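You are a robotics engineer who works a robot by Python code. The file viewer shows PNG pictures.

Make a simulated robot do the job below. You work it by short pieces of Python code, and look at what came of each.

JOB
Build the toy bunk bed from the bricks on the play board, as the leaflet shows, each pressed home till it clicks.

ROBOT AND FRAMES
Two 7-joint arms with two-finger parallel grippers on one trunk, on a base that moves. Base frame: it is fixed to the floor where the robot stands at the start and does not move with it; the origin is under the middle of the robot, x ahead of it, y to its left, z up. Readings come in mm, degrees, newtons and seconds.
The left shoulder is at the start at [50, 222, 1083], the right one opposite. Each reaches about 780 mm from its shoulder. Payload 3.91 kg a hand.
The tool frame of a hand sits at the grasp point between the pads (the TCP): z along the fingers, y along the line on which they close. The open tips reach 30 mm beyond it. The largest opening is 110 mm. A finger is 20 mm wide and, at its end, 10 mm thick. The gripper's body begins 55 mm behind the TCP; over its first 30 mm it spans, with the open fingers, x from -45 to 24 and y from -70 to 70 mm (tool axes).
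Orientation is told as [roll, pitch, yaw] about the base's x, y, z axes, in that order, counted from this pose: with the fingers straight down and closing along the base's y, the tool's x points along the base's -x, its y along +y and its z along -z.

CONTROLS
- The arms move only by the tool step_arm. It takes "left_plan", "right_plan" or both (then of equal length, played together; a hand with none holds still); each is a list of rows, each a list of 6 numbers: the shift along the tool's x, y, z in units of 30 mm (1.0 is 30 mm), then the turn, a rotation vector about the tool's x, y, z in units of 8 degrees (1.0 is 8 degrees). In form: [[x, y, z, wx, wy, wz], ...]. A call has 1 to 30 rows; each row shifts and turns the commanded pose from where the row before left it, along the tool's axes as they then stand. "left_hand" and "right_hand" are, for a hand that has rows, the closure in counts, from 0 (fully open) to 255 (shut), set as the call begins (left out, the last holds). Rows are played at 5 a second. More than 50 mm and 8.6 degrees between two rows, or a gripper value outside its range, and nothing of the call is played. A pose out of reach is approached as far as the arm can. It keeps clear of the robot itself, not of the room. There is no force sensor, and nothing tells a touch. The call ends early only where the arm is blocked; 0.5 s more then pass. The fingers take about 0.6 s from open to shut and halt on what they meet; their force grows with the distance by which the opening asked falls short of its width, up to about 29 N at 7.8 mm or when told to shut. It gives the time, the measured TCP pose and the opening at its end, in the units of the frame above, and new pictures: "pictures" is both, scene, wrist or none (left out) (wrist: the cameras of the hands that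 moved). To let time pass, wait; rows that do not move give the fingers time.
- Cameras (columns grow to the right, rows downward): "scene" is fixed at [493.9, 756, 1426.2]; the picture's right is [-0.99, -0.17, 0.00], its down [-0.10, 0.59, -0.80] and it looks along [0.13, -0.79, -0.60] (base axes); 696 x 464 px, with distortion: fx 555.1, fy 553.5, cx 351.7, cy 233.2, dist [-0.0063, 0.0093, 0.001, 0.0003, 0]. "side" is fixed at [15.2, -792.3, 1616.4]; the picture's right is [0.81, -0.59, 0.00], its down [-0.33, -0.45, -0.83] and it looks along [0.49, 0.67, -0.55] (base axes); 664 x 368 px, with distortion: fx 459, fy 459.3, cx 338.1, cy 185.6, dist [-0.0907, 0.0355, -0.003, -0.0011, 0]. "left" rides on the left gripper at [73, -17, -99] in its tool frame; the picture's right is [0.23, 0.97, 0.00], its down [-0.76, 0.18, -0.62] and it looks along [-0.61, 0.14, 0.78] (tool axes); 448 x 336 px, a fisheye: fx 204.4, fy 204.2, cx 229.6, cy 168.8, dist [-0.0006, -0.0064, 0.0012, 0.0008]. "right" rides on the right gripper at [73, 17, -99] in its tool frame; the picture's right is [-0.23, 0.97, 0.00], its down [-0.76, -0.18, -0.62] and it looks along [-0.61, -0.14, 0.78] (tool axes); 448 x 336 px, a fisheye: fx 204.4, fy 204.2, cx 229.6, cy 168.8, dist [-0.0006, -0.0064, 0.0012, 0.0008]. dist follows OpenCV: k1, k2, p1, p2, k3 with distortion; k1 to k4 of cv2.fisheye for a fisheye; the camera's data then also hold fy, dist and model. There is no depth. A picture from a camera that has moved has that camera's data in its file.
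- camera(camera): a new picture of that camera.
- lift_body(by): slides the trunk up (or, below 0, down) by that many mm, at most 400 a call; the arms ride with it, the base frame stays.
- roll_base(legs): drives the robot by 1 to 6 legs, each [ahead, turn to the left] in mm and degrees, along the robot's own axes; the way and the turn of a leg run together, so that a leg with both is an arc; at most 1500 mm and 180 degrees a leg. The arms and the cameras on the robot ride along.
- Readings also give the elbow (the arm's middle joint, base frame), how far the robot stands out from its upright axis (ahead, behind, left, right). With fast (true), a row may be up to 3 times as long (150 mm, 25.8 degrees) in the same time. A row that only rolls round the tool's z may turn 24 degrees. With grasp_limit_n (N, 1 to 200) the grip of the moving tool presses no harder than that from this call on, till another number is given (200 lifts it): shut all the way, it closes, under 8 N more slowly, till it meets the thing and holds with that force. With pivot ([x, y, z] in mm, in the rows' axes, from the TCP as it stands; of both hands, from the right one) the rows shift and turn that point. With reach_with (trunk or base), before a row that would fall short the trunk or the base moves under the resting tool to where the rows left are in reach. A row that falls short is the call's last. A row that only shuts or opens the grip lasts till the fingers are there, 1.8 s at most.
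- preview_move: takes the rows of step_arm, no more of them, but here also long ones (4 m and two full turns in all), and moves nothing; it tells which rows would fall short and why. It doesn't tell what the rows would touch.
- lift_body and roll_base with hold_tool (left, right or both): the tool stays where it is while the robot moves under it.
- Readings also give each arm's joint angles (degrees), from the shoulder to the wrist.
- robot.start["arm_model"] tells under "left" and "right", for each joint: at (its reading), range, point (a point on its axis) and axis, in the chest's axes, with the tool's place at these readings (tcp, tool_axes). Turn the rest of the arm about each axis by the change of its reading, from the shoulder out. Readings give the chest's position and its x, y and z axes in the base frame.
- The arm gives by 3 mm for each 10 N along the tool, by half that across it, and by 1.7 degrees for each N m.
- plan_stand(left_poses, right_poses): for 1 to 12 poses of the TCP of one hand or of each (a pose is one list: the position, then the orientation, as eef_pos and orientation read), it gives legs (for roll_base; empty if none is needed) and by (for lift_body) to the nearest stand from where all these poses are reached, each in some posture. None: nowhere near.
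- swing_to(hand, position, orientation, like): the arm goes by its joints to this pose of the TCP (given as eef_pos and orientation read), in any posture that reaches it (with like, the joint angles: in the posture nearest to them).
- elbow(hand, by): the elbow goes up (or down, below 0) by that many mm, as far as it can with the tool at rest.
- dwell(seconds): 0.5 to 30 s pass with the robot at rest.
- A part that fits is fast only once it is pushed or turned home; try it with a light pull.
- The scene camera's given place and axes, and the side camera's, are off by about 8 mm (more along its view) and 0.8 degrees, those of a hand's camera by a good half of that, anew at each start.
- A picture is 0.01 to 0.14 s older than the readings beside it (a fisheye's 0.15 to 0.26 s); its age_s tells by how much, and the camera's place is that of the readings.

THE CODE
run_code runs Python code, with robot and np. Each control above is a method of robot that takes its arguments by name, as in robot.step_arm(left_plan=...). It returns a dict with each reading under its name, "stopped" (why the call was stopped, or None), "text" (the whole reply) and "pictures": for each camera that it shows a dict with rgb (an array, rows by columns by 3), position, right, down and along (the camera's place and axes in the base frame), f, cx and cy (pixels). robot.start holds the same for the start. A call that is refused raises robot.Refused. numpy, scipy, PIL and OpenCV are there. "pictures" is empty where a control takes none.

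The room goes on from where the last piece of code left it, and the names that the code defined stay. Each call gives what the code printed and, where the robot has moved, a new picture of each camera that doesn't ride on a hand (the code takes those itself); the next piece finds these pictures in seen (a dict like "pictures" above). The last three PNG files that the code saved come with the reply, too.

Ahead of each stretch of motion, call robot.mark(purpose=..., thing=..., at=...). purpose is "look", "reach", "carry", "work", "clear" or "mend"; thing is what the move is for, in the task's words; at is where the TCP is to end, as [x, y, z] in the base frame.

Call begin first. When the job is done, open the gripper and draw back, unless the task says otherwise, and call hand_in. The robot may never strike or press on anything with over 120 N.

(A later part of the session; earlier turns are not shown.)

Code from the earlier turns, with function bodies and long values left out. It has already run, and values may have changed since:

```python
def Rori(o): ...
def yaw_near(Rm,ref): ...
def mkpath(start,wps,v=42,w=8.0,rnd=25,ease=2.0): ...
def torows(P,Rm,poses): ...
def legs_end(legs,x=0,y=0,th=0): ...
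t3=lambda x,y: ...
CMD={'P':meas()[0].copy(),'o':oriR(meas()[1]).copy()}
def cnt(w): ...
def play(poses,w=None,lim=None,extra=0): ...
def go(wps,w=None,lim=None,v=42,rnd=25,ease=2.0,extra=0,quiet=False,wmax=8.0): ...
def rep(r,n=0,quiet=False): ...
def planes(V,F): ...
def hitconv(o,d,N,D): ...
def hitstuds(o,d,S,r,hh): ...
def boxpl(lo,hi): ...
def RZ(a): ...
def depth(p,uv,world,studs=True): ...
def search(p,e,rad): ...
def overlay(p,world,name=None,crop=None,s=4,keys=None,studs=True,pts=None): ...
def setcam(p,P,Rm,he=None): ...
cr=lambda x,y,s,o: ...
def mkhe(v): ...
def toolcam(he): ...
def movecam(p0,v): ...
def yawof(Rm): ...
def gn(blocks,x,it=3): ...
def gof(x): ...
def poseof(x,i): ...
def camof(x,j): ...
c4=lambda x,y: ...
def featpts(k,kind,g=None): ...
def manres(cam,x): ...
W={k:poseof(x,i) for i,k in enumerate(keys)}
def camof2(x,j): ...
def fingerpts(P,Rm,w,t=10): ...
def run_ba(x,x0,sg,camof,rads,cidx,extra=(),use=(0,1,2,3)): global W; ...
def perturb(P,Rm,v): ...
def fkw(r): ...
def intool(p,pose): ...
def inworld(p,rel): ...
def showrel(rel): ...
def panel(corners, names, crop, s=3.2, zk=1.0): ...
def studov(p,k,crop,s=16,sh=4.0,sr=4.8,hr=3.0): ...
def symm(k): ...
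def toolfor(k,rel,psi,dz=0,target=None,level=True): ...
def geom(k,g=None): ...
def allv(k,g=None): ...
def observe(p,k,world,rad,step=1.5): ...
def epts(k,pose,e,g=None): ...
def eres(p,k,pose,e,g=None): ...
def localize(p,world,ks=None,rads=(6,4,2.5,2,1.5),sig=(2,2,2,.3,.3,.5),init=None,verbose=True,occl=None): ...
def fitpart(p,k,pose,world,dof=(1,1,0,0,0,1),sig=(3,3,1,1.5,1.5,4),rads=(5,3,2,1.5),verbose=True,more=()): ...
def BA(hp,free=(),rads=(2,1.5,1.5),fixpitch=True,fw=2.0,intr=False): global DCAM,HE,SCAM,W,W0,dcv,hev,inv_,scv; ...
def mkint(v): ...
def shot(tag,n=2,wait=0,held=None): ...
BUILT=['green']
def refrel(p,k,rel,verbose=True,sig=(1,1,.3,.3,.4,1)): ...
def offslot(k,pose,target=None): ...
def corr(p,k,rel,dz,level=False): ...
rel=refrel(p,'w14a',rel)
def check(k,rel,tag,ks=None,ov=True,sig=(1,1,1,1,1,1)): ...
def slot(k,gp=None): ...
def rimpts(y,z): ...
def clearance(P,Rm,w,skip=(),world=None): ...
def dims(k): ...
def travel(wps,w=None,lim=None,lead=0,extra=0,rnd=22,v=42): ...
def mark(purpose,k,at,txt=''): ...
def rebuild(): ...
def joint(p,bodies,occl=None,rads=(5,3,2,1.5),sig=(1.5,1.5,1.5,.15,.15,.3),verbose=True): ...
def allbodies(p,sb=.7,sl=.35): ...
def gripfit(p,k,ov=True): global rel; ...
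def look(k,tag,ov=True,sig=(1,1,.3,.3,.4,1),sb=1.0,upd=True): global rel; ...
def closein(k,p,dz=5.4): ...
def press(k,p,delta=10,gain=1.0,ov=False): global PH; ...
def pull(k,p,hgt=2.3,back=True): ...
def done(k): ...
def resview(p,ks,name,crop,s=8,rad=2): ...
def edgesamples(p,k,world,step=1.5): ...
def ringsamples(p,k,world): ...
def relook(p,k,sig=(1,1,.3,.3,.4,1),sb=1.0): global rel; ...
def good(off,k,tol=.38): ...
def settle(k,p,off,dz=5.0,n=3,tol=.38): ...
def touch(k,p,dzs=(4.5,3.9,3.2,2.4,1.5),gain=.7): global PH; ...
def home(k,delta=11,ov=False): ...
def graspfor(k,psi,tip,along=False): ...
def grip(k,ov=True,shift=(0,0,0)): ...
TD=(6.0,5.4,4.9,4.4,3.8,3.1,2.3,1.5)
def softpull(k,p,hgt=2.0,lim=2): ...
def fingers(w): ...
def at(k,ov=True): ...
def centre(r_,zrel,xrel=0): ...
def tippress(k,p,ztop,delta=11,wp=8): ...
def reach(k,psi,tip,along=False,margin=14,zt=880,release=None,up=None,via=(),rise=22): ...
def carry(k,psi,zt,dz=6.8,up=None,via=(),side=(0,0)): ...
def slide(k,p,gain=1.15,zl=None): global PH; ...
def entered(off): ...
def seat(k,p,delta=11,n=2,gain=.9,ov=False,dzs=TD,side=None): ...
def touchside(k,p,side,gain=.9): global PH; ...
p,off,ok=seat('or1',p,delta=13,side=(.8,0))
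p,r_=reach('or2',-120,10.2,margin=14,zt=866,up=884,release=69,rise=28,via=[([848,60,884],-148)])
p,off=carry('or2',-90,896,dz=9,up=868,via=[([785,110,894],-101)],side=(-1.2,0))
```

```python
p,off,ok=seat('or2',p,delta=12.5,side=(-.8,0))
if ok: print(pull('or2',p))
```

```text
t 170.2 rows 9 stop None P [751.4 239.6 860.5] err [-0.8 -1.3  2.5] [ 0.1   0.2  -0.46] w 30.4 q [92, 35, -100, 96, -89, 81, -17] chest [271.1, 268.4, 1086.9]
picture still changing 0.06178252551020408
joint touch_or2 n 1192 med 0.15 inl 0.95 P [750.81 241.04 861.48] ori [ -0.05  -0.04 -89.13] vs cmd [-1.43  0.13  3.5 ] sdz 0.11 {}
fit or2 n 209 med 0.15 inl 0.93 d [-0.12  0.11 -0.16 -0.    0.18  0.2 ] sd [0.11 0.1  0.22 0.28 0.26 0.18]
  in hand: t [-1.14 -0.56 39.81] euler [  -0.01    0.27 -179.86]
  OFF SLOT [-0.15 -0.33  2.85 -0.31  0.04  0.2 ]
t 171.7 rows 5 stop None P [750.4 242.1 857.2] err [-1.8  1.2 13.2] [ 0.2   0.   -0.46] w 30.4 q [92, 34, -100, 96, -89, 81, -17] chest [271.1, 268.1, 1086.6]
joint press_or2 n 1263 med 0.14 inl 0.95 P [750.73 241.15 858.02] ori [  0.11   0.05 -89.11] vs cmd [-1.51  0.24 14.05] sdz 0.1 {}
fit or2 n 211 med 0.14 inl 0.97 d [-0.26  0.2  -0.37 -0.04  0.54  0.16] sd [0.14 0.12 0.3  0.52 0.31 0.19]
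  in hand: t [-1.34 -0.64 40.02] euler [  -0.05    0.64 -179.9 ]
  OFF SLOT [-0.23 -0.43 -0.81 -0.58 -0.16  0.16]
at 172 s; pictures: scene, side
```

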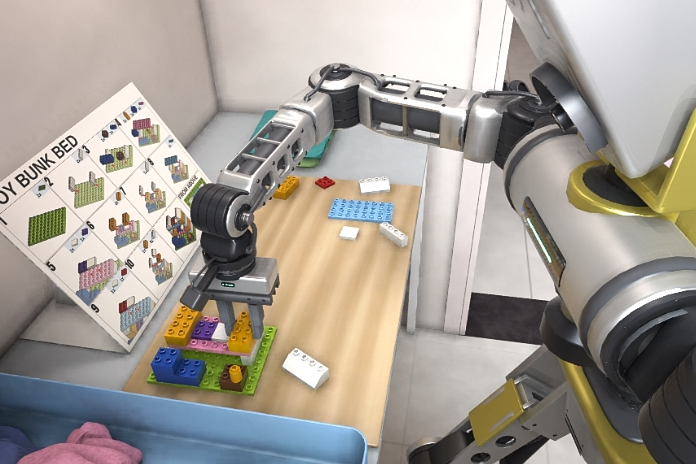

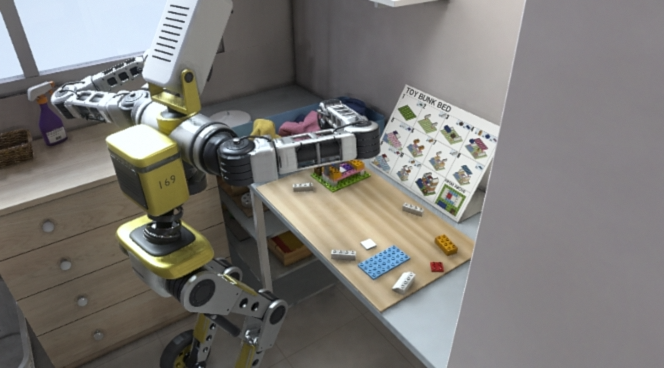

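```python
def pull(k,p,hgt=2.3):
    zs=p['tool'][0][2]-.6; o=CMD['o'].copy(); xy=CMD['P'][:2].copy(); z0=CMD['P'][2]; z_in=offslot(k,W[k])[2]
    mark('work',k,np.r_[xy,zs+hgt],': light pull to check it')
    zz=list(np.linspace(z0,zs-1,max(2,int((zs-z0)/5)+1))[1:])+[zs+.8,zs+hgt]
    r,_,_=play([(np.r_[xy,z],Rori(o)) for z in zz],extra=2); CMD['P']=np.r_[xy,zs+hgt]; rep(r,len(zz))
    q=shot('pull_'+k,held={k:rel}); wd={a:W[a] for a in BUILT}
    P,Rm=localize(q,wd,occl={k:rel},init=p['tool'],sig=(2,2,3,1.5,1.5,1.5),rads=(4,2.5,2,1.5))
    r2=refrel(q,k,rel,sig=(1,1,2,1,1,1)); off=offslot(k,inworld(q,r2))
    print('  hand rose by (reading)',round(q['Pm'][2]-p['Pm'][2],1),'; part against the build',off,'slip',(r2[0]-rel[0]).round(2))
    ok=off[2]<.6 and off[2]-z_in<.6
    if ok: go([(np.r_[xy,zs-.4],o)],v=3,ease=.01,quiet=True); done(k)
    return ok
def seat(k,p,delta=11,n=2,gain=.9,ov=False,dzs=TD,side=None):
    p,off=touchside(k,p,side,gain) if side else touch(k,p,dzs=dzs,gain=gain)
    for i in range(n):
        if entered(off): break
        p,off=slide(k,p)
    if not entered(off): print('NOT ENTERED'); return p,off,False
    p,off=home(k,delta,ov=ov)
    return p,off,-1.1<off[2]<.5
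assert pull('or2',p)
OFFG=np.array([-1.7,-.5,1.8]); OFFB=np.array([-1.3,0,1.4])
p,r_=reach('w14c',-67,8.5,margin=22,zt=866,up=886,release=38,rise=28,via=[([810,90,886],-78)])
if np.abs(r_[0]-[0,-.5,38.5]).max()>2 or r_[0][2]<37.2: centre(r_,38.5)
p=grip('w14c',ov=False)
assert abs(rel[0][1]+.5)<1 and 37<rel[0][2]<41
p,off=carry('w14c',-90,910,up=870,via=[([853,110,908],-79)])
```

```text
t 173.0 rows 4 stop None P [750.9 241.1 861.3] err [-1.3  0.2  1.6] [ 0.19  0.4  -0.26] w 30.4 q [92, 35, -100, 96, -89, 82, -17] chest [271.0, 268.4, 1086.1]
loc pull_or2 n 1172 med 0.15 inl 0.95 P [750.66 241.19 858.03] ori [  0.16  -0.02 -89.11] vs cmd [-1.57  0.29 -1.69] sd [0.09 0.1  0.11]
fit or2 n 216 med 0.14 inl 0.96 d [-0.3   0.19 -0.43 -0.06  0.68  0.2 ] sd [0.14 0.13 0.32 0.61 0.32 0.19]
  hand rose by (reading) 3.2 ; part against the build [-0.25 -0.5  -0.86 -0.79 -0.24  0.2 ] slip [-0.41 -0.18  0.43]
grasp [852.  -36.6 825. ] -67.5 [(105.4, 'or3')]
t 174.8 rows 3 stop None P [751.7 240.3 887.3] err [-0.5 -0.6  2.3] [ 0.3   0.11 -0.36] w 37.6 q [95, 35, -98, 96, -87, 84, -17] chest [270.9, 268.4, 1086.1]
t 177.3 rows 10 stop None P [850.9 -38.3 825.5] err [-2.8 -2.2  2.3] [ 0.05  0.13 -0.04] w 37.6 q [89, 60, -102, 73, -87, 78, -87] chest [271.5, 267.8, 1082.6]
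joint at_w14c n 356 med 0.12 inl 0.95 P [849.74 -37.44 825.57] ori [ -0.07   0.15 -67.34] vs cmd [-3.98 -1.31  2.33] sdz 0.41 {'w14c': [-0.3, -0.7, 0.2]}
  in hand: t [-0.77  1.92 39.03] euler [  -0.07    0.15 -179.92]
t 178.8 rows 1 stop None P [852.7 -36.8 824.8] err [-3.5 -0.9  2.1] [ 0.09  0.04 -0.14] w 14.3 q [89, 60, -102, 72, -87, 78, -87] chest [271.5, 267.8, 1082.6]
joint grip_w14c n 301 med 0.1 inl 0.95 P [852.74 -37.17 824.02] ori [  0.06   0.11 -67.42] vs cmd [-3.51 -1.25  1.32] sdz 0.58 {}
  in hand: t [ 0.36 -0.5  37.49] euler [   0.06    0.11 -179.8 ]
place [856.2 241.4 880.9] [  0.    0.  -89.4] finger room when home [(2.0, 'or1'), (18.1, 'purple'), (21.2, 'pink')]
t 181.7 rows 11 stop None P [853.2 240.3 882.6] err [-3.  -1.1  1.7] [-0.1  -0.    0.16] w 14.3 q [92, 25, -97, 65, -85, 85, -38] chest [272.5, 269.1, 1085.5]
picture still changing 0.007932079081632654
joint hover_w14c n 978 med 0.14 inl 0.96 P [853.98 240.7  883.31] ori [  0.14  -0.16 -89.24] vs cmd [-2.24 -0.73  2.41] sdz 0.15 {'build': [0.7, 0.2, -0.0]}
fit w14c n 97 med 0.12 inl 0.91 d [ 0.04 -0.02  0.02 -0.05 -0.08  0.16] sd [0.14 0.11 0.28 0.29 0.34 0.22]
  in hand: t [ 0.41 -0.48 37.47] euler [   0.01    0.03 -179.64]
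  OFF SLOT [-1.49 -0.98  7.82 -0.19 -0.13  0.31]
at 182 s; pictures: scene, side, a.png
```

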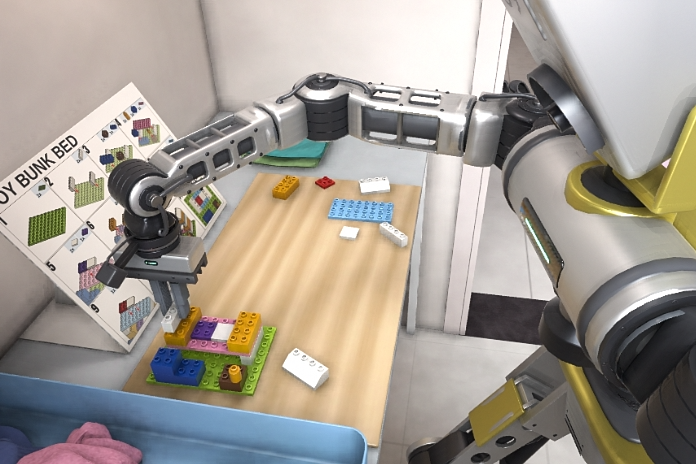

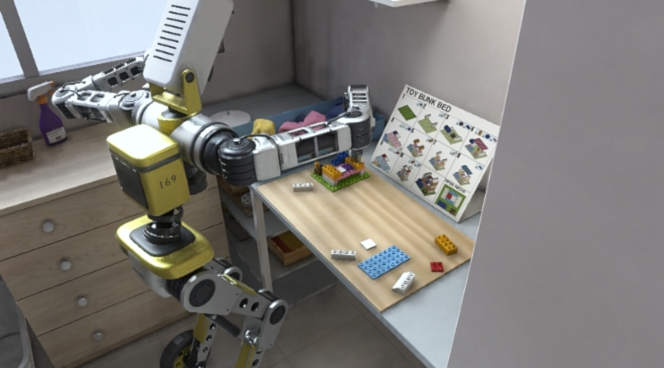

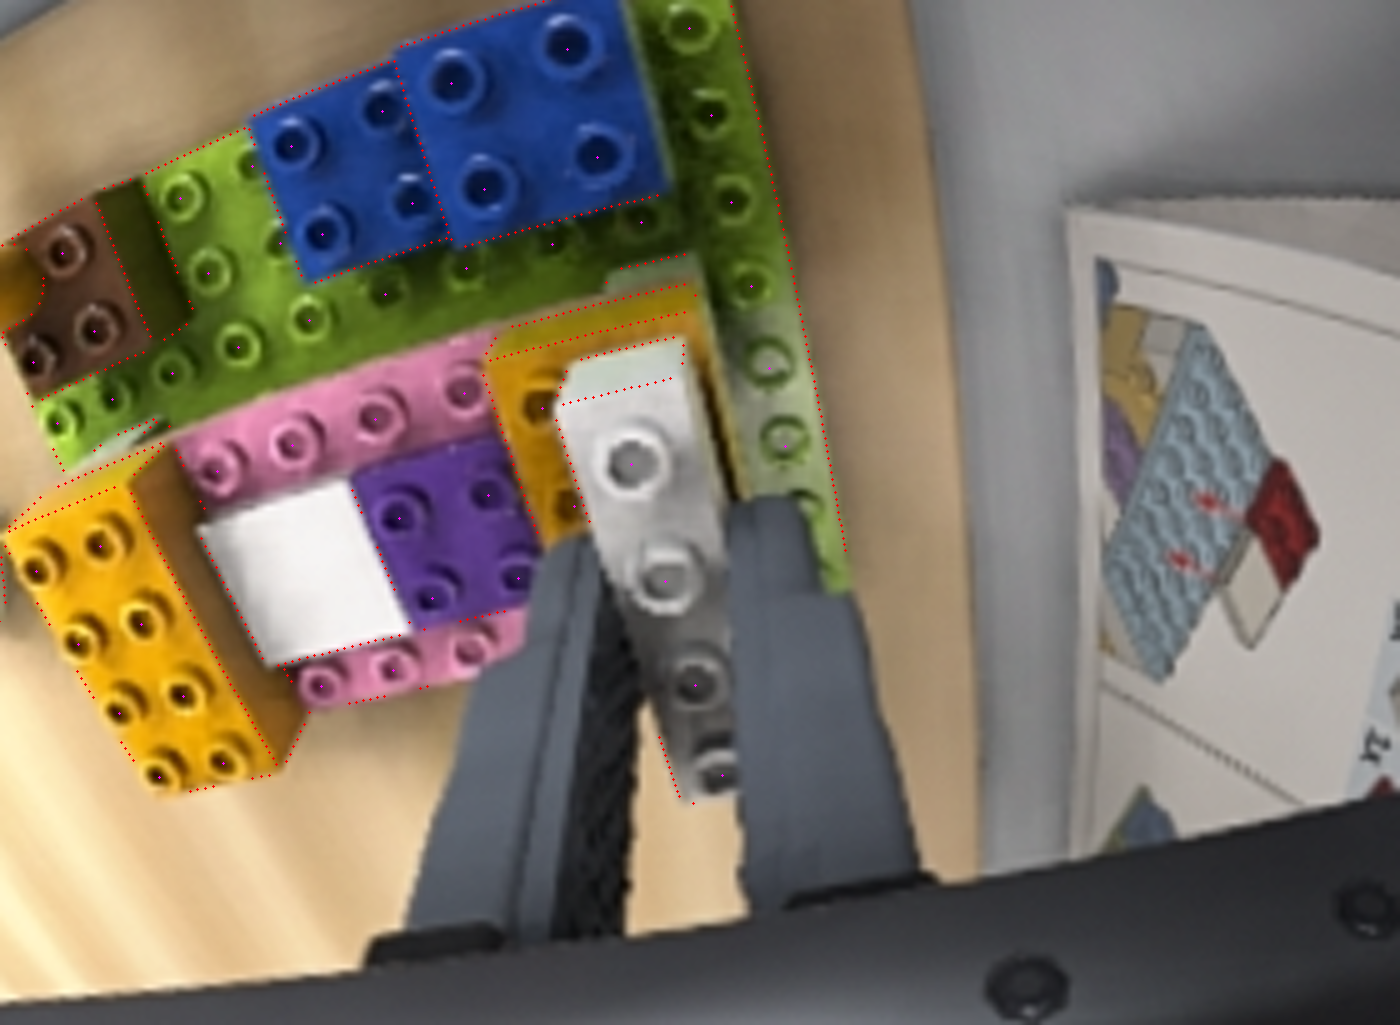

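```python
p,off,ok=seat('w14c',p,delta=10,dzs=(6.6,)+TD)
if ok: print(pull('w14c',p))
```

```text
t 184.0 rows 9 stop None P [856.1 241.3 878.8] err [-1.4 -1.   4.2] [ 0.   -0.1  -0.13] w 14.3 q [92, 24, -97, 64, -86, 85, -38] chest [271.8, 268.1, 1085.6]
joint touch_w14c n 965 med 0.13 inl 0.93 P [856.11 241.25 879.96] ori [  0.18  -0.04 -89.75] vs cmd [-1.43 -1.08  5.38] sdz 0.15 {'build': [-0.4, -0.4, -0.1]}
fit w14c n 105 med 0.12 inl 0.95 d [-0.03 -0.03  0.   -0.05 -0.03  0.01] sd [0.14 0.11 0.28 0.29 0.34 0.21]
  in hand: t [ 0.39 -0.44 37.47] euler [  -0.03   -0.   -179.63]
  OFF SLOT [ 1.13  0.09  4.48 -0.04 -0.21 -0.15]
t 185.7 rows 6 stop None P [854.6 241.8 878.3] err [-1.7 -0.4  3.7] [-0.2  -0.3  -0.08] w 14.3 q [93, 24, -99, 65, -85, 84, -37] chest [272.3, 268.1, 1087.2]
joint slide_w14c n 983 med 0.13 inl 0.93 P [854.89 241.9  878.84] ori [  0.3   -0.22 -89.63] vs cmd [-1.39 -0.28  4.26] sdz 0.15 {'build': [-0.3, 0.4, -0.1]}
fit w14c n 105 med 0.13 inl 0.92 d [-0.04 -0.02 -0.   -0.05 -0.02  0.04] sd [0.14 0.11 0.28 0.29 0.34 0.21]
  in hand: t [ 0.37 -0.45 37.47] euler [  -0.03    0.   -179.6 ]
  OFF SLOT [ 0.27  0.29  3.35 -0.22 -0.34  0.09]
t 187.0 rows 4 stop None P [854.2 242.  874.9] err [-2.1 -0.2 11.8] [ 0.   -0.5  -0.18] w 14.3 q [92, 24, -99, 64, -85, 84, -37] chest [270.1, 268.7, 1086.9]
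joint press_w14c n 1001 med 0.13 inl 0.95 P [854.6  241.81 875.76] ori [  0.55  -0.05 -89.66] vs cmd [-1.67 -0.37 12.68] sdz 0.15 {}
fit w14c n 107 med 0.1 inl 0.94 d [ 0.05 -0.07  0.04 -0.25 -0.13 -0.01] sd [0.21 0.17 0.59 0.61 0.46 0.22]
  in hand: t [ 0.48 -0.37 37.43] euler [  -0.23   -0.1  -179.65]
  OFF SLOT [ 0.38  0.4   0.32  0.05 -0.79  0.02]
t 188.3 rows 4 stop None P [855.2 241.4 877.3] err [-1.1 -0.8 -0.2] [-0.2  -0.2  -0.18] w 14.3 q [92, 24, -99, 65, -85, 84, -37] chest [272.1, 268.5, 1087.0]
loc pull_w14c n 943 med 0.13 inl 0.95 P [855.34 241.82 875.84] ori [ -0.61  -0.07 -89.63] vs cmd [-0.94 -0.36 -1.62] sd [0.11 0.13 0.16]
fit w14c n 114 med 0.09 inl 0.93 d [ 0.08 -0.1   0.12 -0.41 -0.16 -0.  ] sd [0.24 0.2  0.68 0.76 0.5  0.23]
  hand rose by (reading) 2.2 ; part against the build [0.42 0.43 0.49 0.06 0.21 0.06] slip [ 0.11  0.17 -0.12]
True
at 189 s; pictures: scene, side
```

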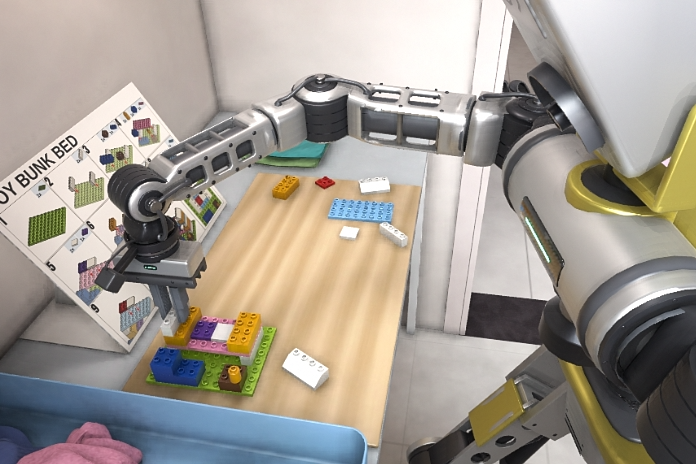

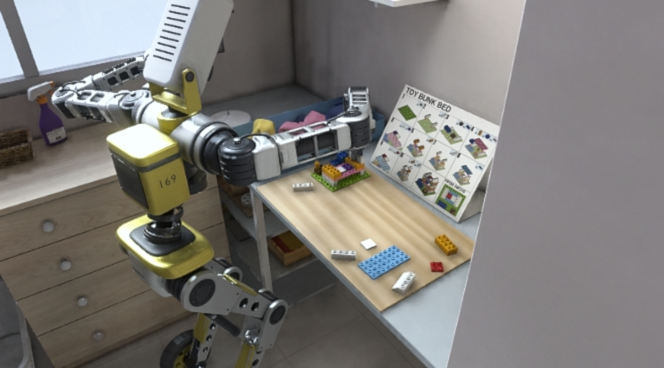

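```python
OFFG=np.array([-.3,-.6,1.2]); OFFB=np.array([-1.3,0,1.8])
p,r_=reach('w14d',-42,8.7,margin=15,zt=862,up=904,via=[([780,150,902],-78)],rise=28)
if np.abs(r_[0]-[0,-.5,38.7]).max()>2.5 or r_[0][2]<37.3: centre(r_,38.7)
p=grip('w14d',ov=False)
assert abs(rel[0][1]+.5)<1 and 37<rel[0][2]<41
p,off=carry('w14d',-90,910,up=862,via=[([680,120,906],-72)])
```

```text
grasp [564.3 -73.6 825.2] -42.2 [(28.7, 'lblue'), (45.4, 'tileB'), (131.9, 'slopeB')]
t 192.6 rows 15 stop None P [563.3 -72.4 825.1] err [-1.3  0.6  1.1] [ 0.21  0.08 -0.41] w 31.6 q [92, 114, -109, 138, -104, 79, -99] chest [273.2, 268.3, 1083.8]
joint at_w14d n 172 med 0.11 inl 0.95 P [563.91 -72.   825.03] ori [  0.1    0.2  -42.58] vs cmd [-0.71  0.99  0.99] sdz 0.44 {}
  in hand: t [-1.59 -1.16 38.49] euler [-0.11 -0.2   0.51]
t 193.6 rows 1 stop None P [563.3 -72.2 825. ] err [-1.3  0.8  1. ] [0.06 0.22 0.09] w 14.6 q [92, 114, -109, 138, -104, 79, -100] chest [273.2, 268.3, 1083.8]
joint grip_w14d n 120 med 0.11 inl 0.93 P [563.93 -71.86 825.18] ori [ -0.09   0.18 -42.1 ] vs cmd [-0.69  1.12  1.15] sdz 0.76 {}
  in hand: t [-1.75 -0.56 38.64] euler [ 0.09 -0.18 -0.27]
place [744.1 242.3 881.7] [  0.    0.  -89.1] finger room when home [(3.1, 'or2'), (21.0, 'tileA'), (22.3, 'pink')]
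t 196.9 rows 13 stop None P [745.3 240.4 882.3] err [ 1.2 -1.9  0.6] [ 0.1   0.3  -0.14] w 14.6 q [96, 35, -100, 98, -86, 83, -16] chest [272.0, 267.7, 1081.1]
joint hover_w14d n 1294 med 0.15 inl 0.95 P [745.61 240.15 881.78] ori [ -0.11  -0.02 -89.31] vs cmd [ 1.55 -2.17  0.13] sdz 0.12 {'build': [0.5, 0.3, -0.0]}
fit w14d n 94 med 0.14 inl 0.9 d [-0.08  0.01  0.11  0.05  0.1   0.06] sd [0.15 0.11 0.28 0.29 0.35 0.21]
  in hand: t [-1.65 -0.55 38.53] euler [ 0.14 -0.07 -0.21]
  OFF SLOT [ 2.29 -2.46  5.24  0.1   0.03 -0.15]
at 197 s; pictures: scene, side, a.png
```

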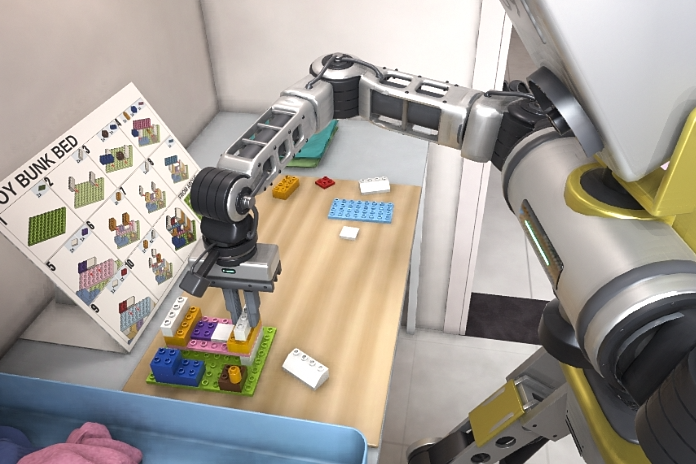

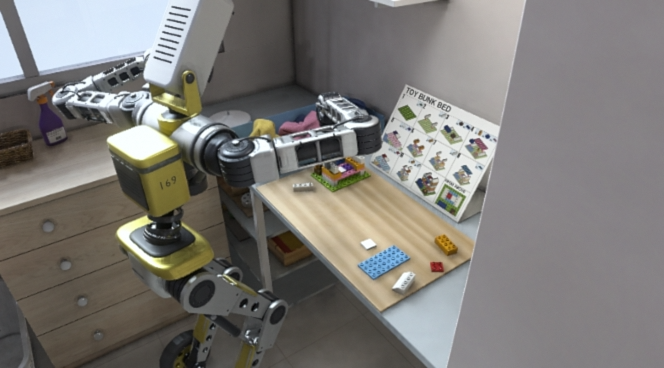

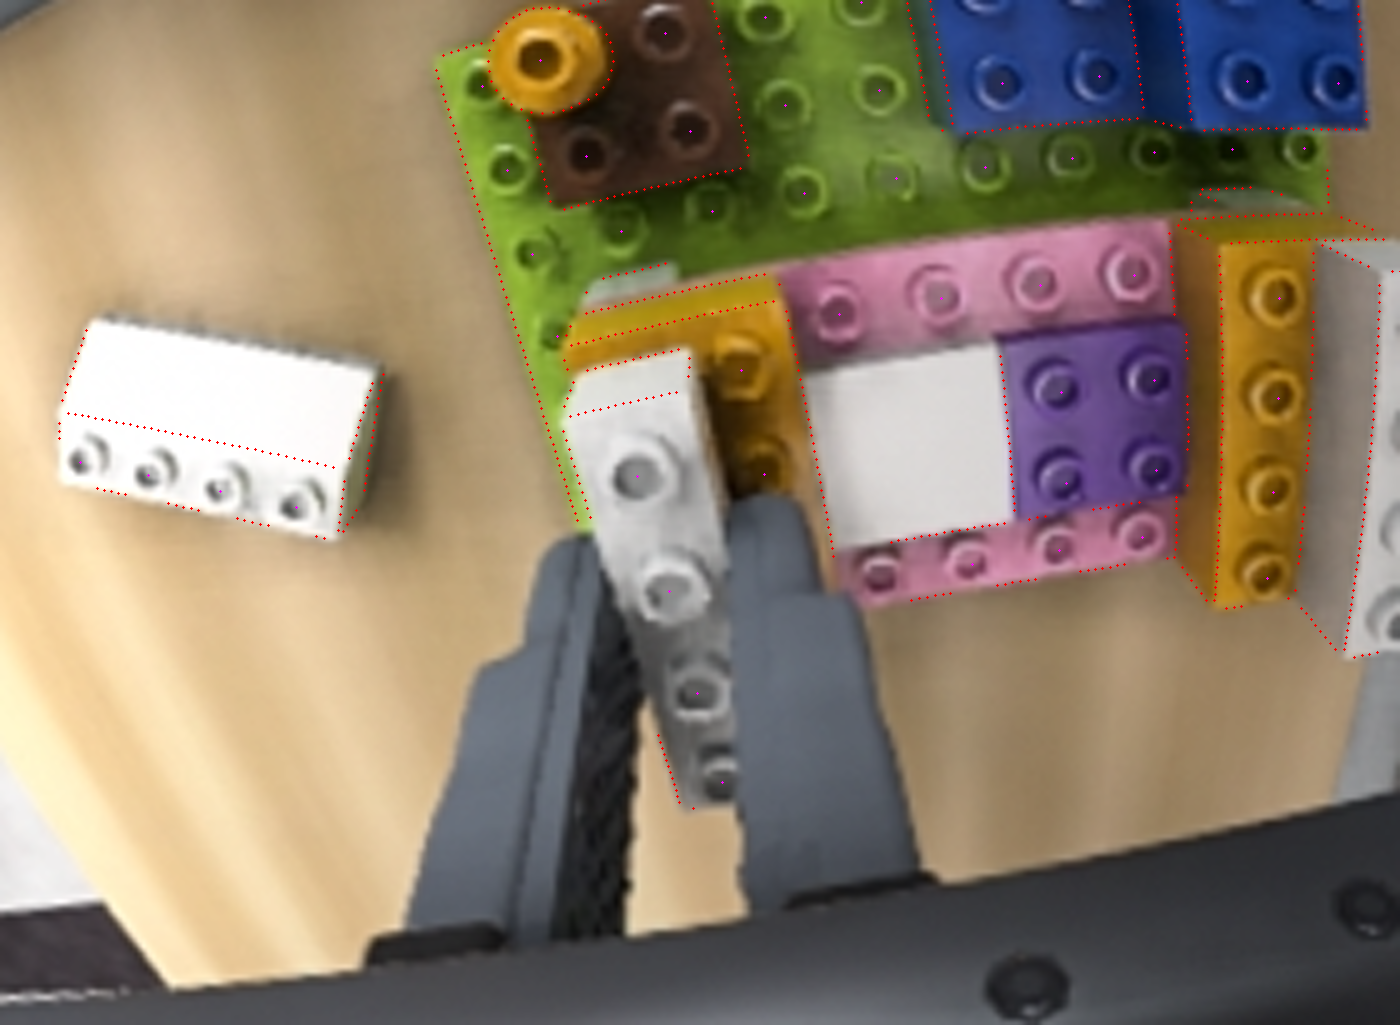

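```python
p,off=closein('w14d',p,5.7)
p,off,ok=seat('w14d',p,delta=10.5,dzs=TD[2:])
if ok: print(pull('w14d',p))
```

```text
t 197.6 rows 1 stop None P [742.1 242.6 882.1] err [ 0.4 -2.1 -0. ] [ 0.1   0.3  -0.28] w 14.6 q [96, 35, -100, 98, -86, 83, -15] chest [272.0, 267.7, 1081.1]
joint near_w14d n 1259 med 0.16 inl 0.96 P [742.11 242.4  882.68] ori [ -0.18  -0.01 -89.24] vs cmd [ 0.37 -2.35  0.56] sdz 0.13 {}
fit w14d n 82 med 0.15 inl 0.93 d [-0.01  0.06  0.07  0.05  0.09  0.15] sd [0.15 0.12 0.28 0.29 0.35 0.22]
  in hand: t [-1.63 -0.48 38.46] euler [ 0.19  0.02 -0.06]
  OFF SLOT [-1.22 -0.23  6.21 -0.    0.    0.11]
t 199.5 rows 6 stop None P [740.8 243.6 879.9] err [-2.  -1.4  2.5] [-0.    0.2  -0.18] w 14.6 q [96, 34, -100, 98, -86, 83, -15] chest [271.8, 267.7, 1081.1]
joint touch_w14d n 1242 med 0.15 inl 0.96 P [741.15 244.85 879.95] ori [  0.    -0.15 -89.25] vs cmd [-1.69 -0.12  2.54] sdz 0.13 {}
fit w14d n 93 med 0.12 inl 0.96 d [-0.06  0.01  0.1   0.06  0.08 -0.02] sd [0.15 0.11 0.27 0.29 0.34 0.21]
  in hand: t [-1.55 -0.46 38.37] euler [ 0.25  0.1  -0.08]
  OFF SLOT [-2.05  2.24  3.57  0.05  0.25  0.04]
t 201.2 rows 6 stop None P [743.3 241.4 879.8] err [-1.9 -1.1  2.4] [ 0.1   0.1  -0.02] w 14.6 q [96, 35, -100, 98, -86, 82, -16] chest [271.8, 267.6, 1081.2]
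picture still changing 0.2853621917517007
joint slide_w14d n 1267 med 0.16 inl 0.96 P [743.67 241.67 879.85] ori [ -0.03  -0.02 -89.15] vs cmd [-1.57 -0.84  2.44] sdz 0.12 {}
fit w14d n 83 med 0.14 inl 0.94 d [-0.03  0.03  0.07  0.05  0.07  0.01] sd [0.15 0.12 0.28 0.29 0.35 0.22]
  in hand: t [-1.58 -0.44 38.39] euler [ 0.24  0.09 -0.05]
  OFF SLOT [ 0.46 -0.96  3.45 -0.07  0.21  0.1 ]
t 202.9 rows 6 stop None P [743.4 242.6 880.2] err [-1.3 -1.1  2.8] [-0.    0.1  -0.04] w 14.6 q [96, 35, -100, 98, -86, 83, -15] chest [271.9, 267.6, 1081.2]
joint slide_w14d n 1250 med 0.15 inl 0.96 P [743.32 243.33 879.39] ori [  0.01  -0.18 -89.26] vs cmd [-1.43 -0.33  1.99] sdz 0.12 {}
fit w14d n 91 med 0.14 inl 0.97 d [ 0.03 -0.02  0.09  0.06  0.07 -0.04] sd [0.15 0.11 0.27 0.29 0.34 0.21]
  in hand: t [-1.65 -0.49 38.37] euler [ 0.25  0.08 -0.1 ]
  OFF SLOT [ 0.04 -0.04  3.01  0.09  0.25  0.22]
t 204.2 rows 4 stop None P [743.7 243.2 875.6] err [-1.  -0.5 10.2] [ 0.    0.   -0.14] w 14.6 q [95, 35, -100, 98, -87, 82, -15] chest [271.1, 268.2, 1082.8]
joint press_w14d n 1303 med 0.16 inl 0.95 P [743.27 243.37 875.63] ori [  0.14  -0.13 -89.34] vs cmd [-1.48 -0.29 10.23] sdz 0.12 {}
fit w14d n 86 med 0.11 inl 0.97 d [-0.15  0.1   0.34  0.27  0.13 -0.05] sd [0.23 0.18 0.61 0.6  0.47 0.22]
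  in hand: t [-1.46 -0.34 38.12] euler [ 0.46  0.14 -0.12]
  OFF SLOT [ 0.18  0.17 -0.5  -0.02  0.6   0.12]
t 205.3 rows 3 stop None P [742.9 243.1 878.2] err [-1.8 -0.6  0.9] [-0.    0.2  -0.14] w 14.6 q [96, 35, -100, 98, -86, 83, -15] chest [272.5, 268.1, 1083.2]
loc pull_w14d n 1204 med 0.17 inl 0.96 P [742.76 243.44 875.77] ori [  0.93  -0.21 -89.37] vs cmd [-1.98 -0.21 -1.56] sd [0.12 0.14 0.14]
fit w14d n 86 med 0.08 inl 0.98 d [-0.2   0.13  0.5   0.46  0.19 -0.01] sd [0.26 0.2  0.71 0.76 0.54 0.22]
  hand rose by (reading) 2.8 ; part against the build [ 0.26  0.26 -0.2   0.    1.58  0.13] slip [ 0.23  0.2  -0.5 ]
True
at 206 s; pictures: scene, side
```

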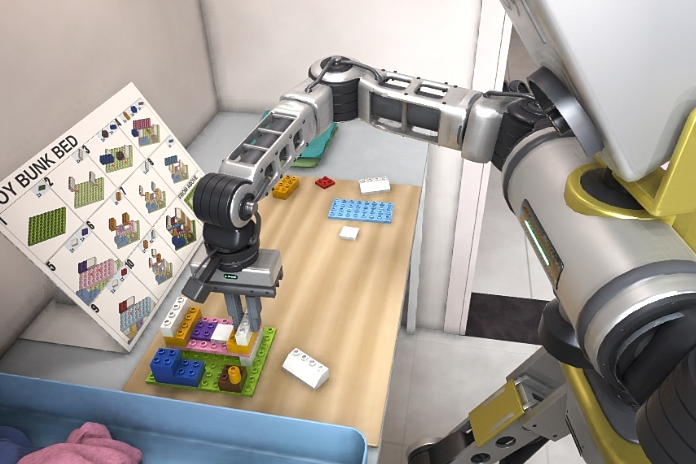

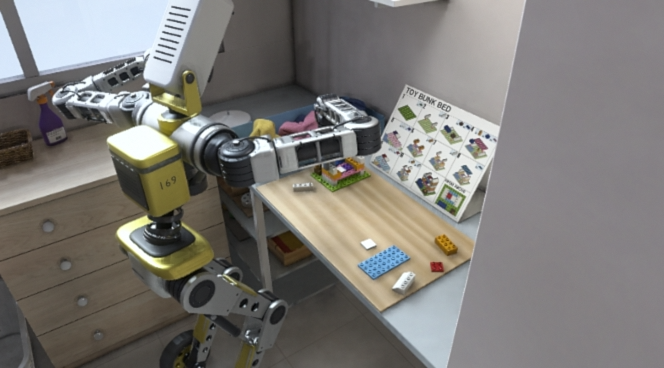

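```python
OFFG=np.array([-.6,-.4,1.2]); OFFB=np.array([-1.8,-.8,1.6])
p,r_=reach('lblue',-180,2.6,margin=15,zt=862,up=904,release=34,via=[([705,120,902],-120)],rise=28)
if np.abs(r_[0]-[0,-.5,32.3]).max()>2 or r_[0][2]>32.9: centre(r_,32.3)
p=grip('lblue')
```

```text
grasp [ 638.2 -151.7  819.1] -179.3 [(12.3, 'tileB'), (13.9, 'slopeB'), (77.8, 'red')]
t 207.1 rows 3 stop None P [741.4 243.3 902.6] err [-3.3 -0.4 -0. ] [ 0.    0.   -0.04] w 34.4 q [98, 35, -98, 98, -84, 85, -15] chest [272.4, 268.1, 1083.2]
t 210.6 rows 15 stop None P [ 634.6 -151.8  817.9] err [-4.2 -0.5 -0. ] [-0.3   0.1  -0.15] w 78.9 q [93, 108, -107, 115, -97, 78, 21] chest [271.8, 268.2, 1081.9]
joint at_lblue n 679 med 0.15 inl 0.96 P [ 636.07 -152.17  819.53] ori [   0.35   -0.1  -179.29] vs cmd [-2.72 -0.88  1.6 ] sdz 0.11 {}
  in hand: t [ 2.31 -0.68 32.99] euler [  0.35  -0.1  179.92]
t 212.1 rows 1 stop None P [ 637.8 -149.5  816.9] err [-3.3  1.6 -0.3] [-0.1  -0.    0.05] w 62.9 q [93, 107, -107, 115, -97, 78, 21] chest [271.8, 268.2, 1081.9]
picture still changing 0.35364849064625853
joint grip_lblue n 604 med 0.14 inl 0.96 P [ 638.83 -151.55  818.13] ori [   0.21   -0.04 -179.19] vs cmd [-2.26 -0.47  0.88] sdz 0.13 {'lblue': [-0.0, -1.5, 0.2]}
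  in hand: t [-0.55 -0.58 31.59] euler [   0.21   -0.04 -179.98]
at 212 s; pictures: scene, side, g.png
```

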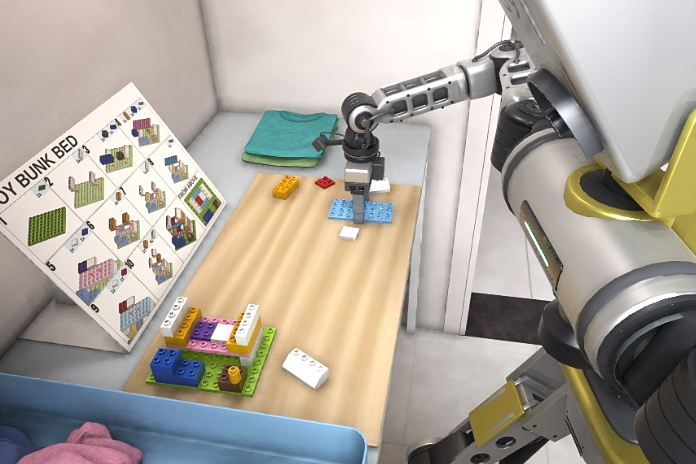

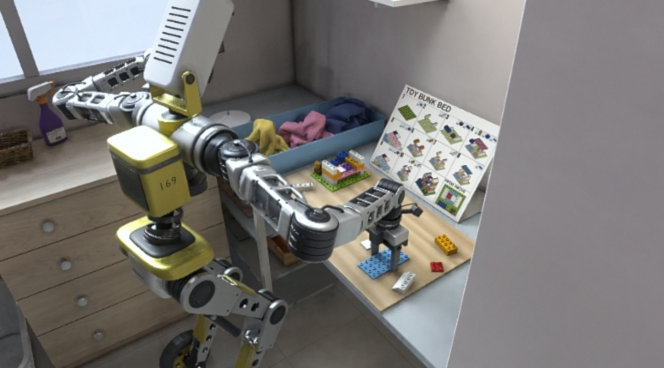

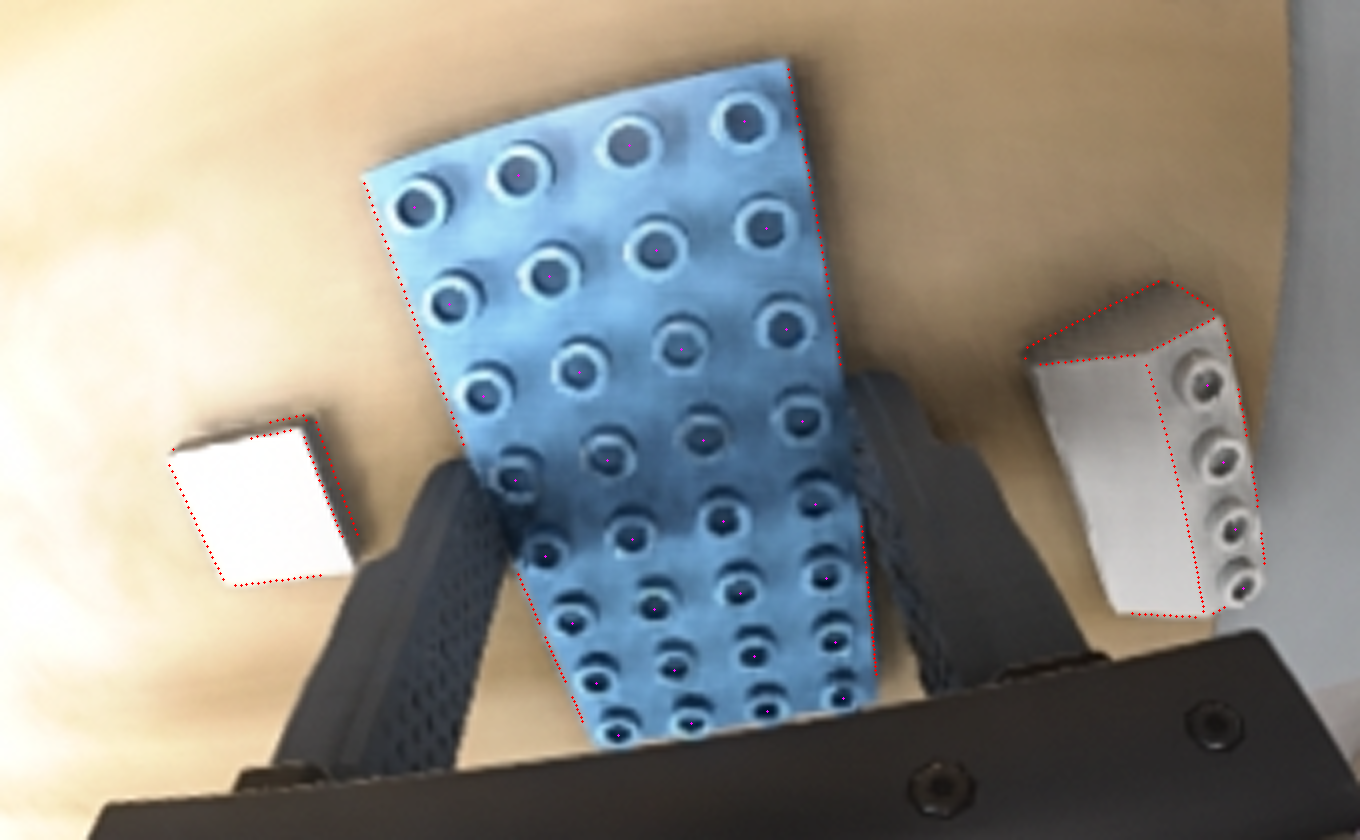

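```python
OFFB=np.array([-1.8,-.8,1.2])
p,off=carry('lblue',-180,918,dz=8.5,up=866,via=[([745,110,916],-179.3)])
p,off=closein('lblue',p,5.6)
```

```text
place [801.2 242.3 895.8] [   0.     0.  -179.6] finger room when home [(28.8, 'or1'), (29.6, 'or2'), (33.7, 'purple')]
t 215.6 rows 14 stop None P [800.4 244.5 896.7] err [-0.8  2.2  0.9] [ 0.1   0.2  -0.21] w 62.9 q [96, 30, -99, 82, -84, 85, 64] chest [271.8, 268.2, 1082.4]
joint hover_lblue n 274 med 0.09 inl 0.97 P [800.8  243.47 896.02] ori [  -0.11   -0.14 -179.8 ] vs cmd [-0.43  1.17  0.19] sdz 0.26 {'build': [-0.0, 0.5, 0.0]}
fit lblue n 435 med 0.15 inl 0.97 d [-0.01 -0.03 -0.06  0.03 -0.08  0.02] sd [0.1  0.04 0.13 0.22 0.17 0.06]
  in hand: t [-0.56 -0.55 31.65] euler [   0.24   -0.13 -179.96]
  OFF SLOT [ 1.32  1.49  7.44  0.35  0.02 -0.2 ]
t 216.3 rows 1 stop None P [799.7 241.6 895.4] err [-0.2  0.8  1.4] [ 0.1   0.1  -0.42] w 62.9 q [96, 31, -99, 83, -84, 85, 64] chest [271.8, 268.2, 1082.4]
joint near_lblue n 280 med 0.1 inl 0.96 P [799.35 240.91 895.26] ori [  -0.12   -0.05 -179.8 ] vs cmd [-0.57  0.1   1.28] sdz 0.26 {}
fit lblue n 436 med 0.14 inl 0.97 d [-0.01  0.01 -0.01  0.04 -0.04 -0.03] sd [0.1  0.04 0.13 0.22 0.16 0.06]
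  in hand: t [-0.57 -0.57 31.66] euler [   0.28   -0.17 -179.99]
  OFF SLOT [-0.2  -1.2   6.67  0.4  -0.12 -0.28]
at 216 s; pictures: scene, side, a.png
```

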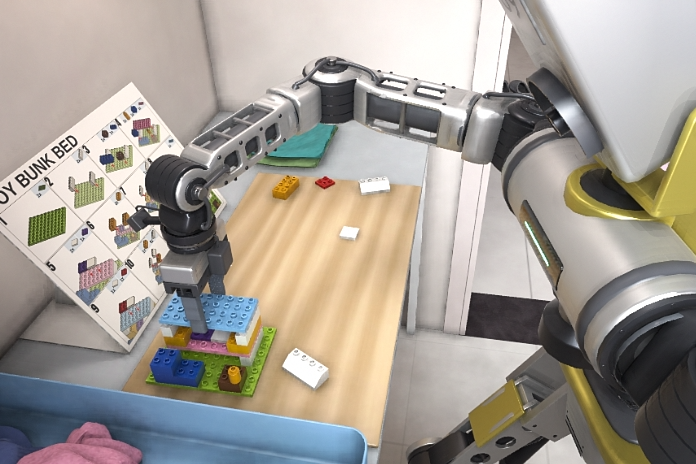

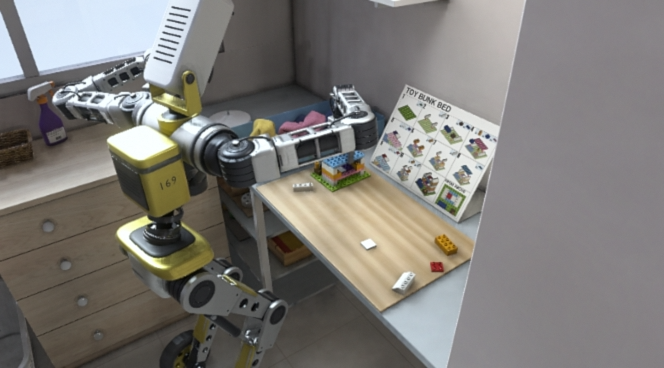

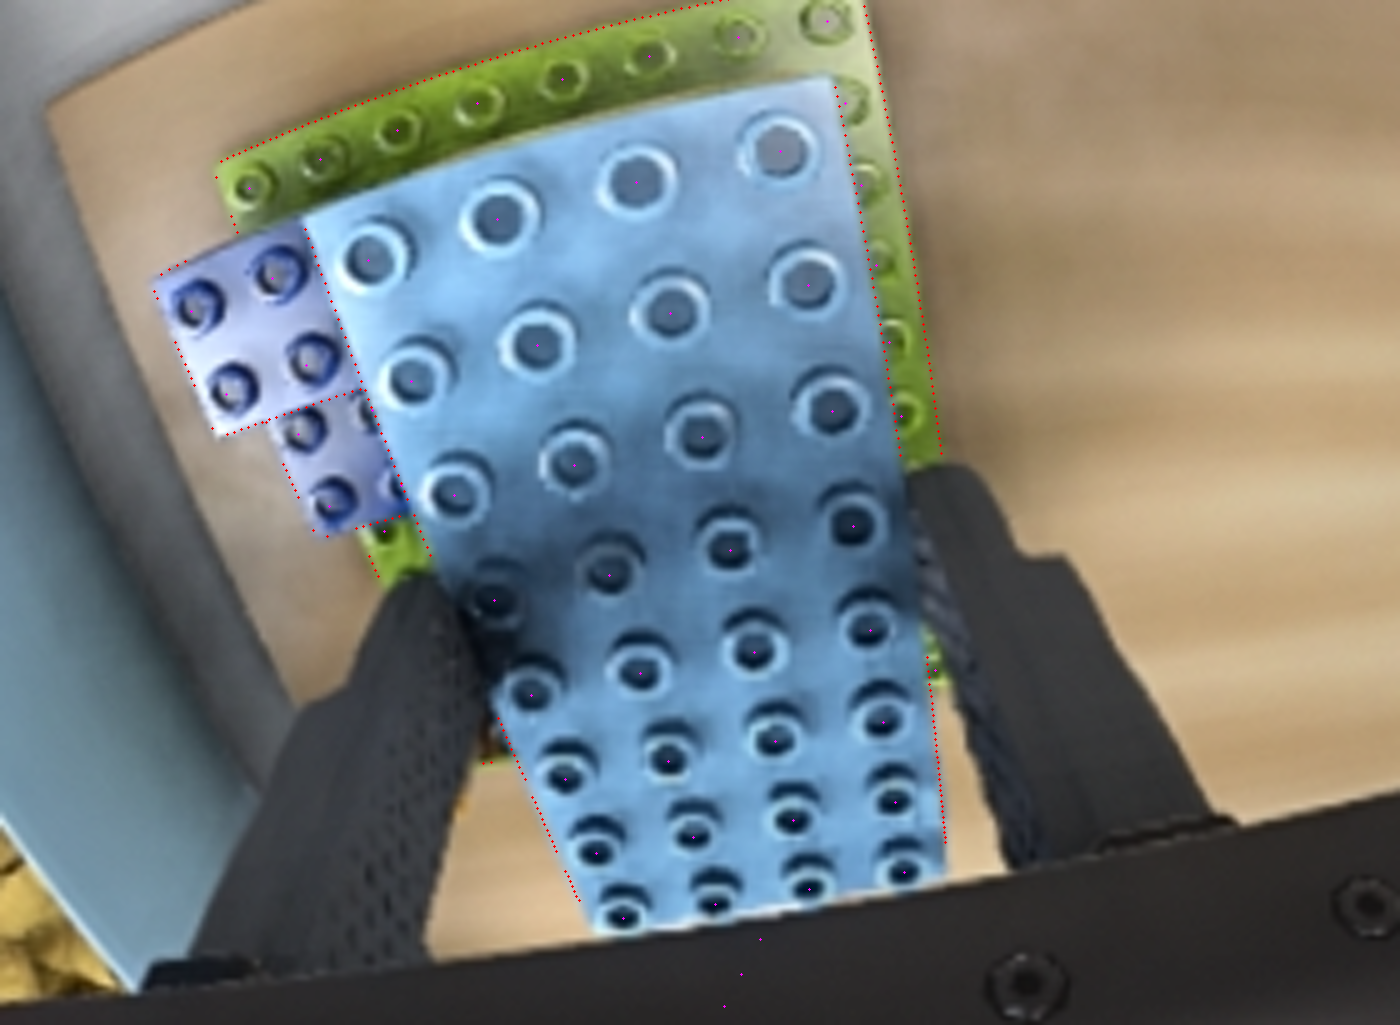

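```python
p,off,ok=seat('lblue',p,delta=13,dzs=TD[1:])
overlay(p['scene'],W,'b.png',(140,280,290,400),s=9,keys=['lblue','w14d'],studs=False)
```

```text
t 218.2 rows 7 stop None P [798.7 242.2 892. ] err [-1.4  0.3  3.2] [ 0.1  0.1 -0.1] w 62.9 q [96, 31, -99, 83, -84, 84, 64] chest [271.5, 268.2, 1082.4]
picture still changing 0.04088940263605442
joint touch_lblue n 269 med 0.1 inl 0.97 P [799.25 242.   892.03] ori [  -0.12   -0.02 -179.23] vs cmd [-0.84  0.12  3.21] sdz 0.27 {'build': [-0.4, 0.1, 0.3]}
fit lblue n 436 med 0.14 inl 0.97 d [ 0.    0.   -0.    0.03  0.01 -0.  ] sd [0.1  0.04 0.13 0.22 0.16 0.06]
  in hand: t [-0.56 -0.57 31.67] euler [   0.31   -0.16 -179.99]
  OFF SLOT [ 0.06 -0.21  3.43  0.43 -0.14  0.04]
t 219.7 rows 5 stop None P [798.2 242.1 889. ] err [-1.9  0.2 14.7] [-0.1 -0.2 -0.2] w 62.9 q [95, 30, -100, 83, -84, 83, 64] chest [270.2, 267.7, 1086.6]
joint press_lblue n 306 med 0.12 inl 0.97 P [798.89 242.13 888.55] ori [   0.05    0.27 -179.3 ] vs cmd [-1.2   0.24 14.23] sdz 0.24 {}
fit lblue n 436 med 0.12 inl 0.95 d [ 0.03 -0.01  0.04  0.02  0.13 -0.01] sd [0.1  0.04 0.15 0.3  0.17 0.06]
  in hand: t [-0.55 -0.56 31.62] euler [   0.29   -0.04 -180.  ]
  OFF SLOT [ 0.1  -0.29 -0.01  0.24 -0.31  0.03]
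at 220 s; pictures: scene, side, b.png
```

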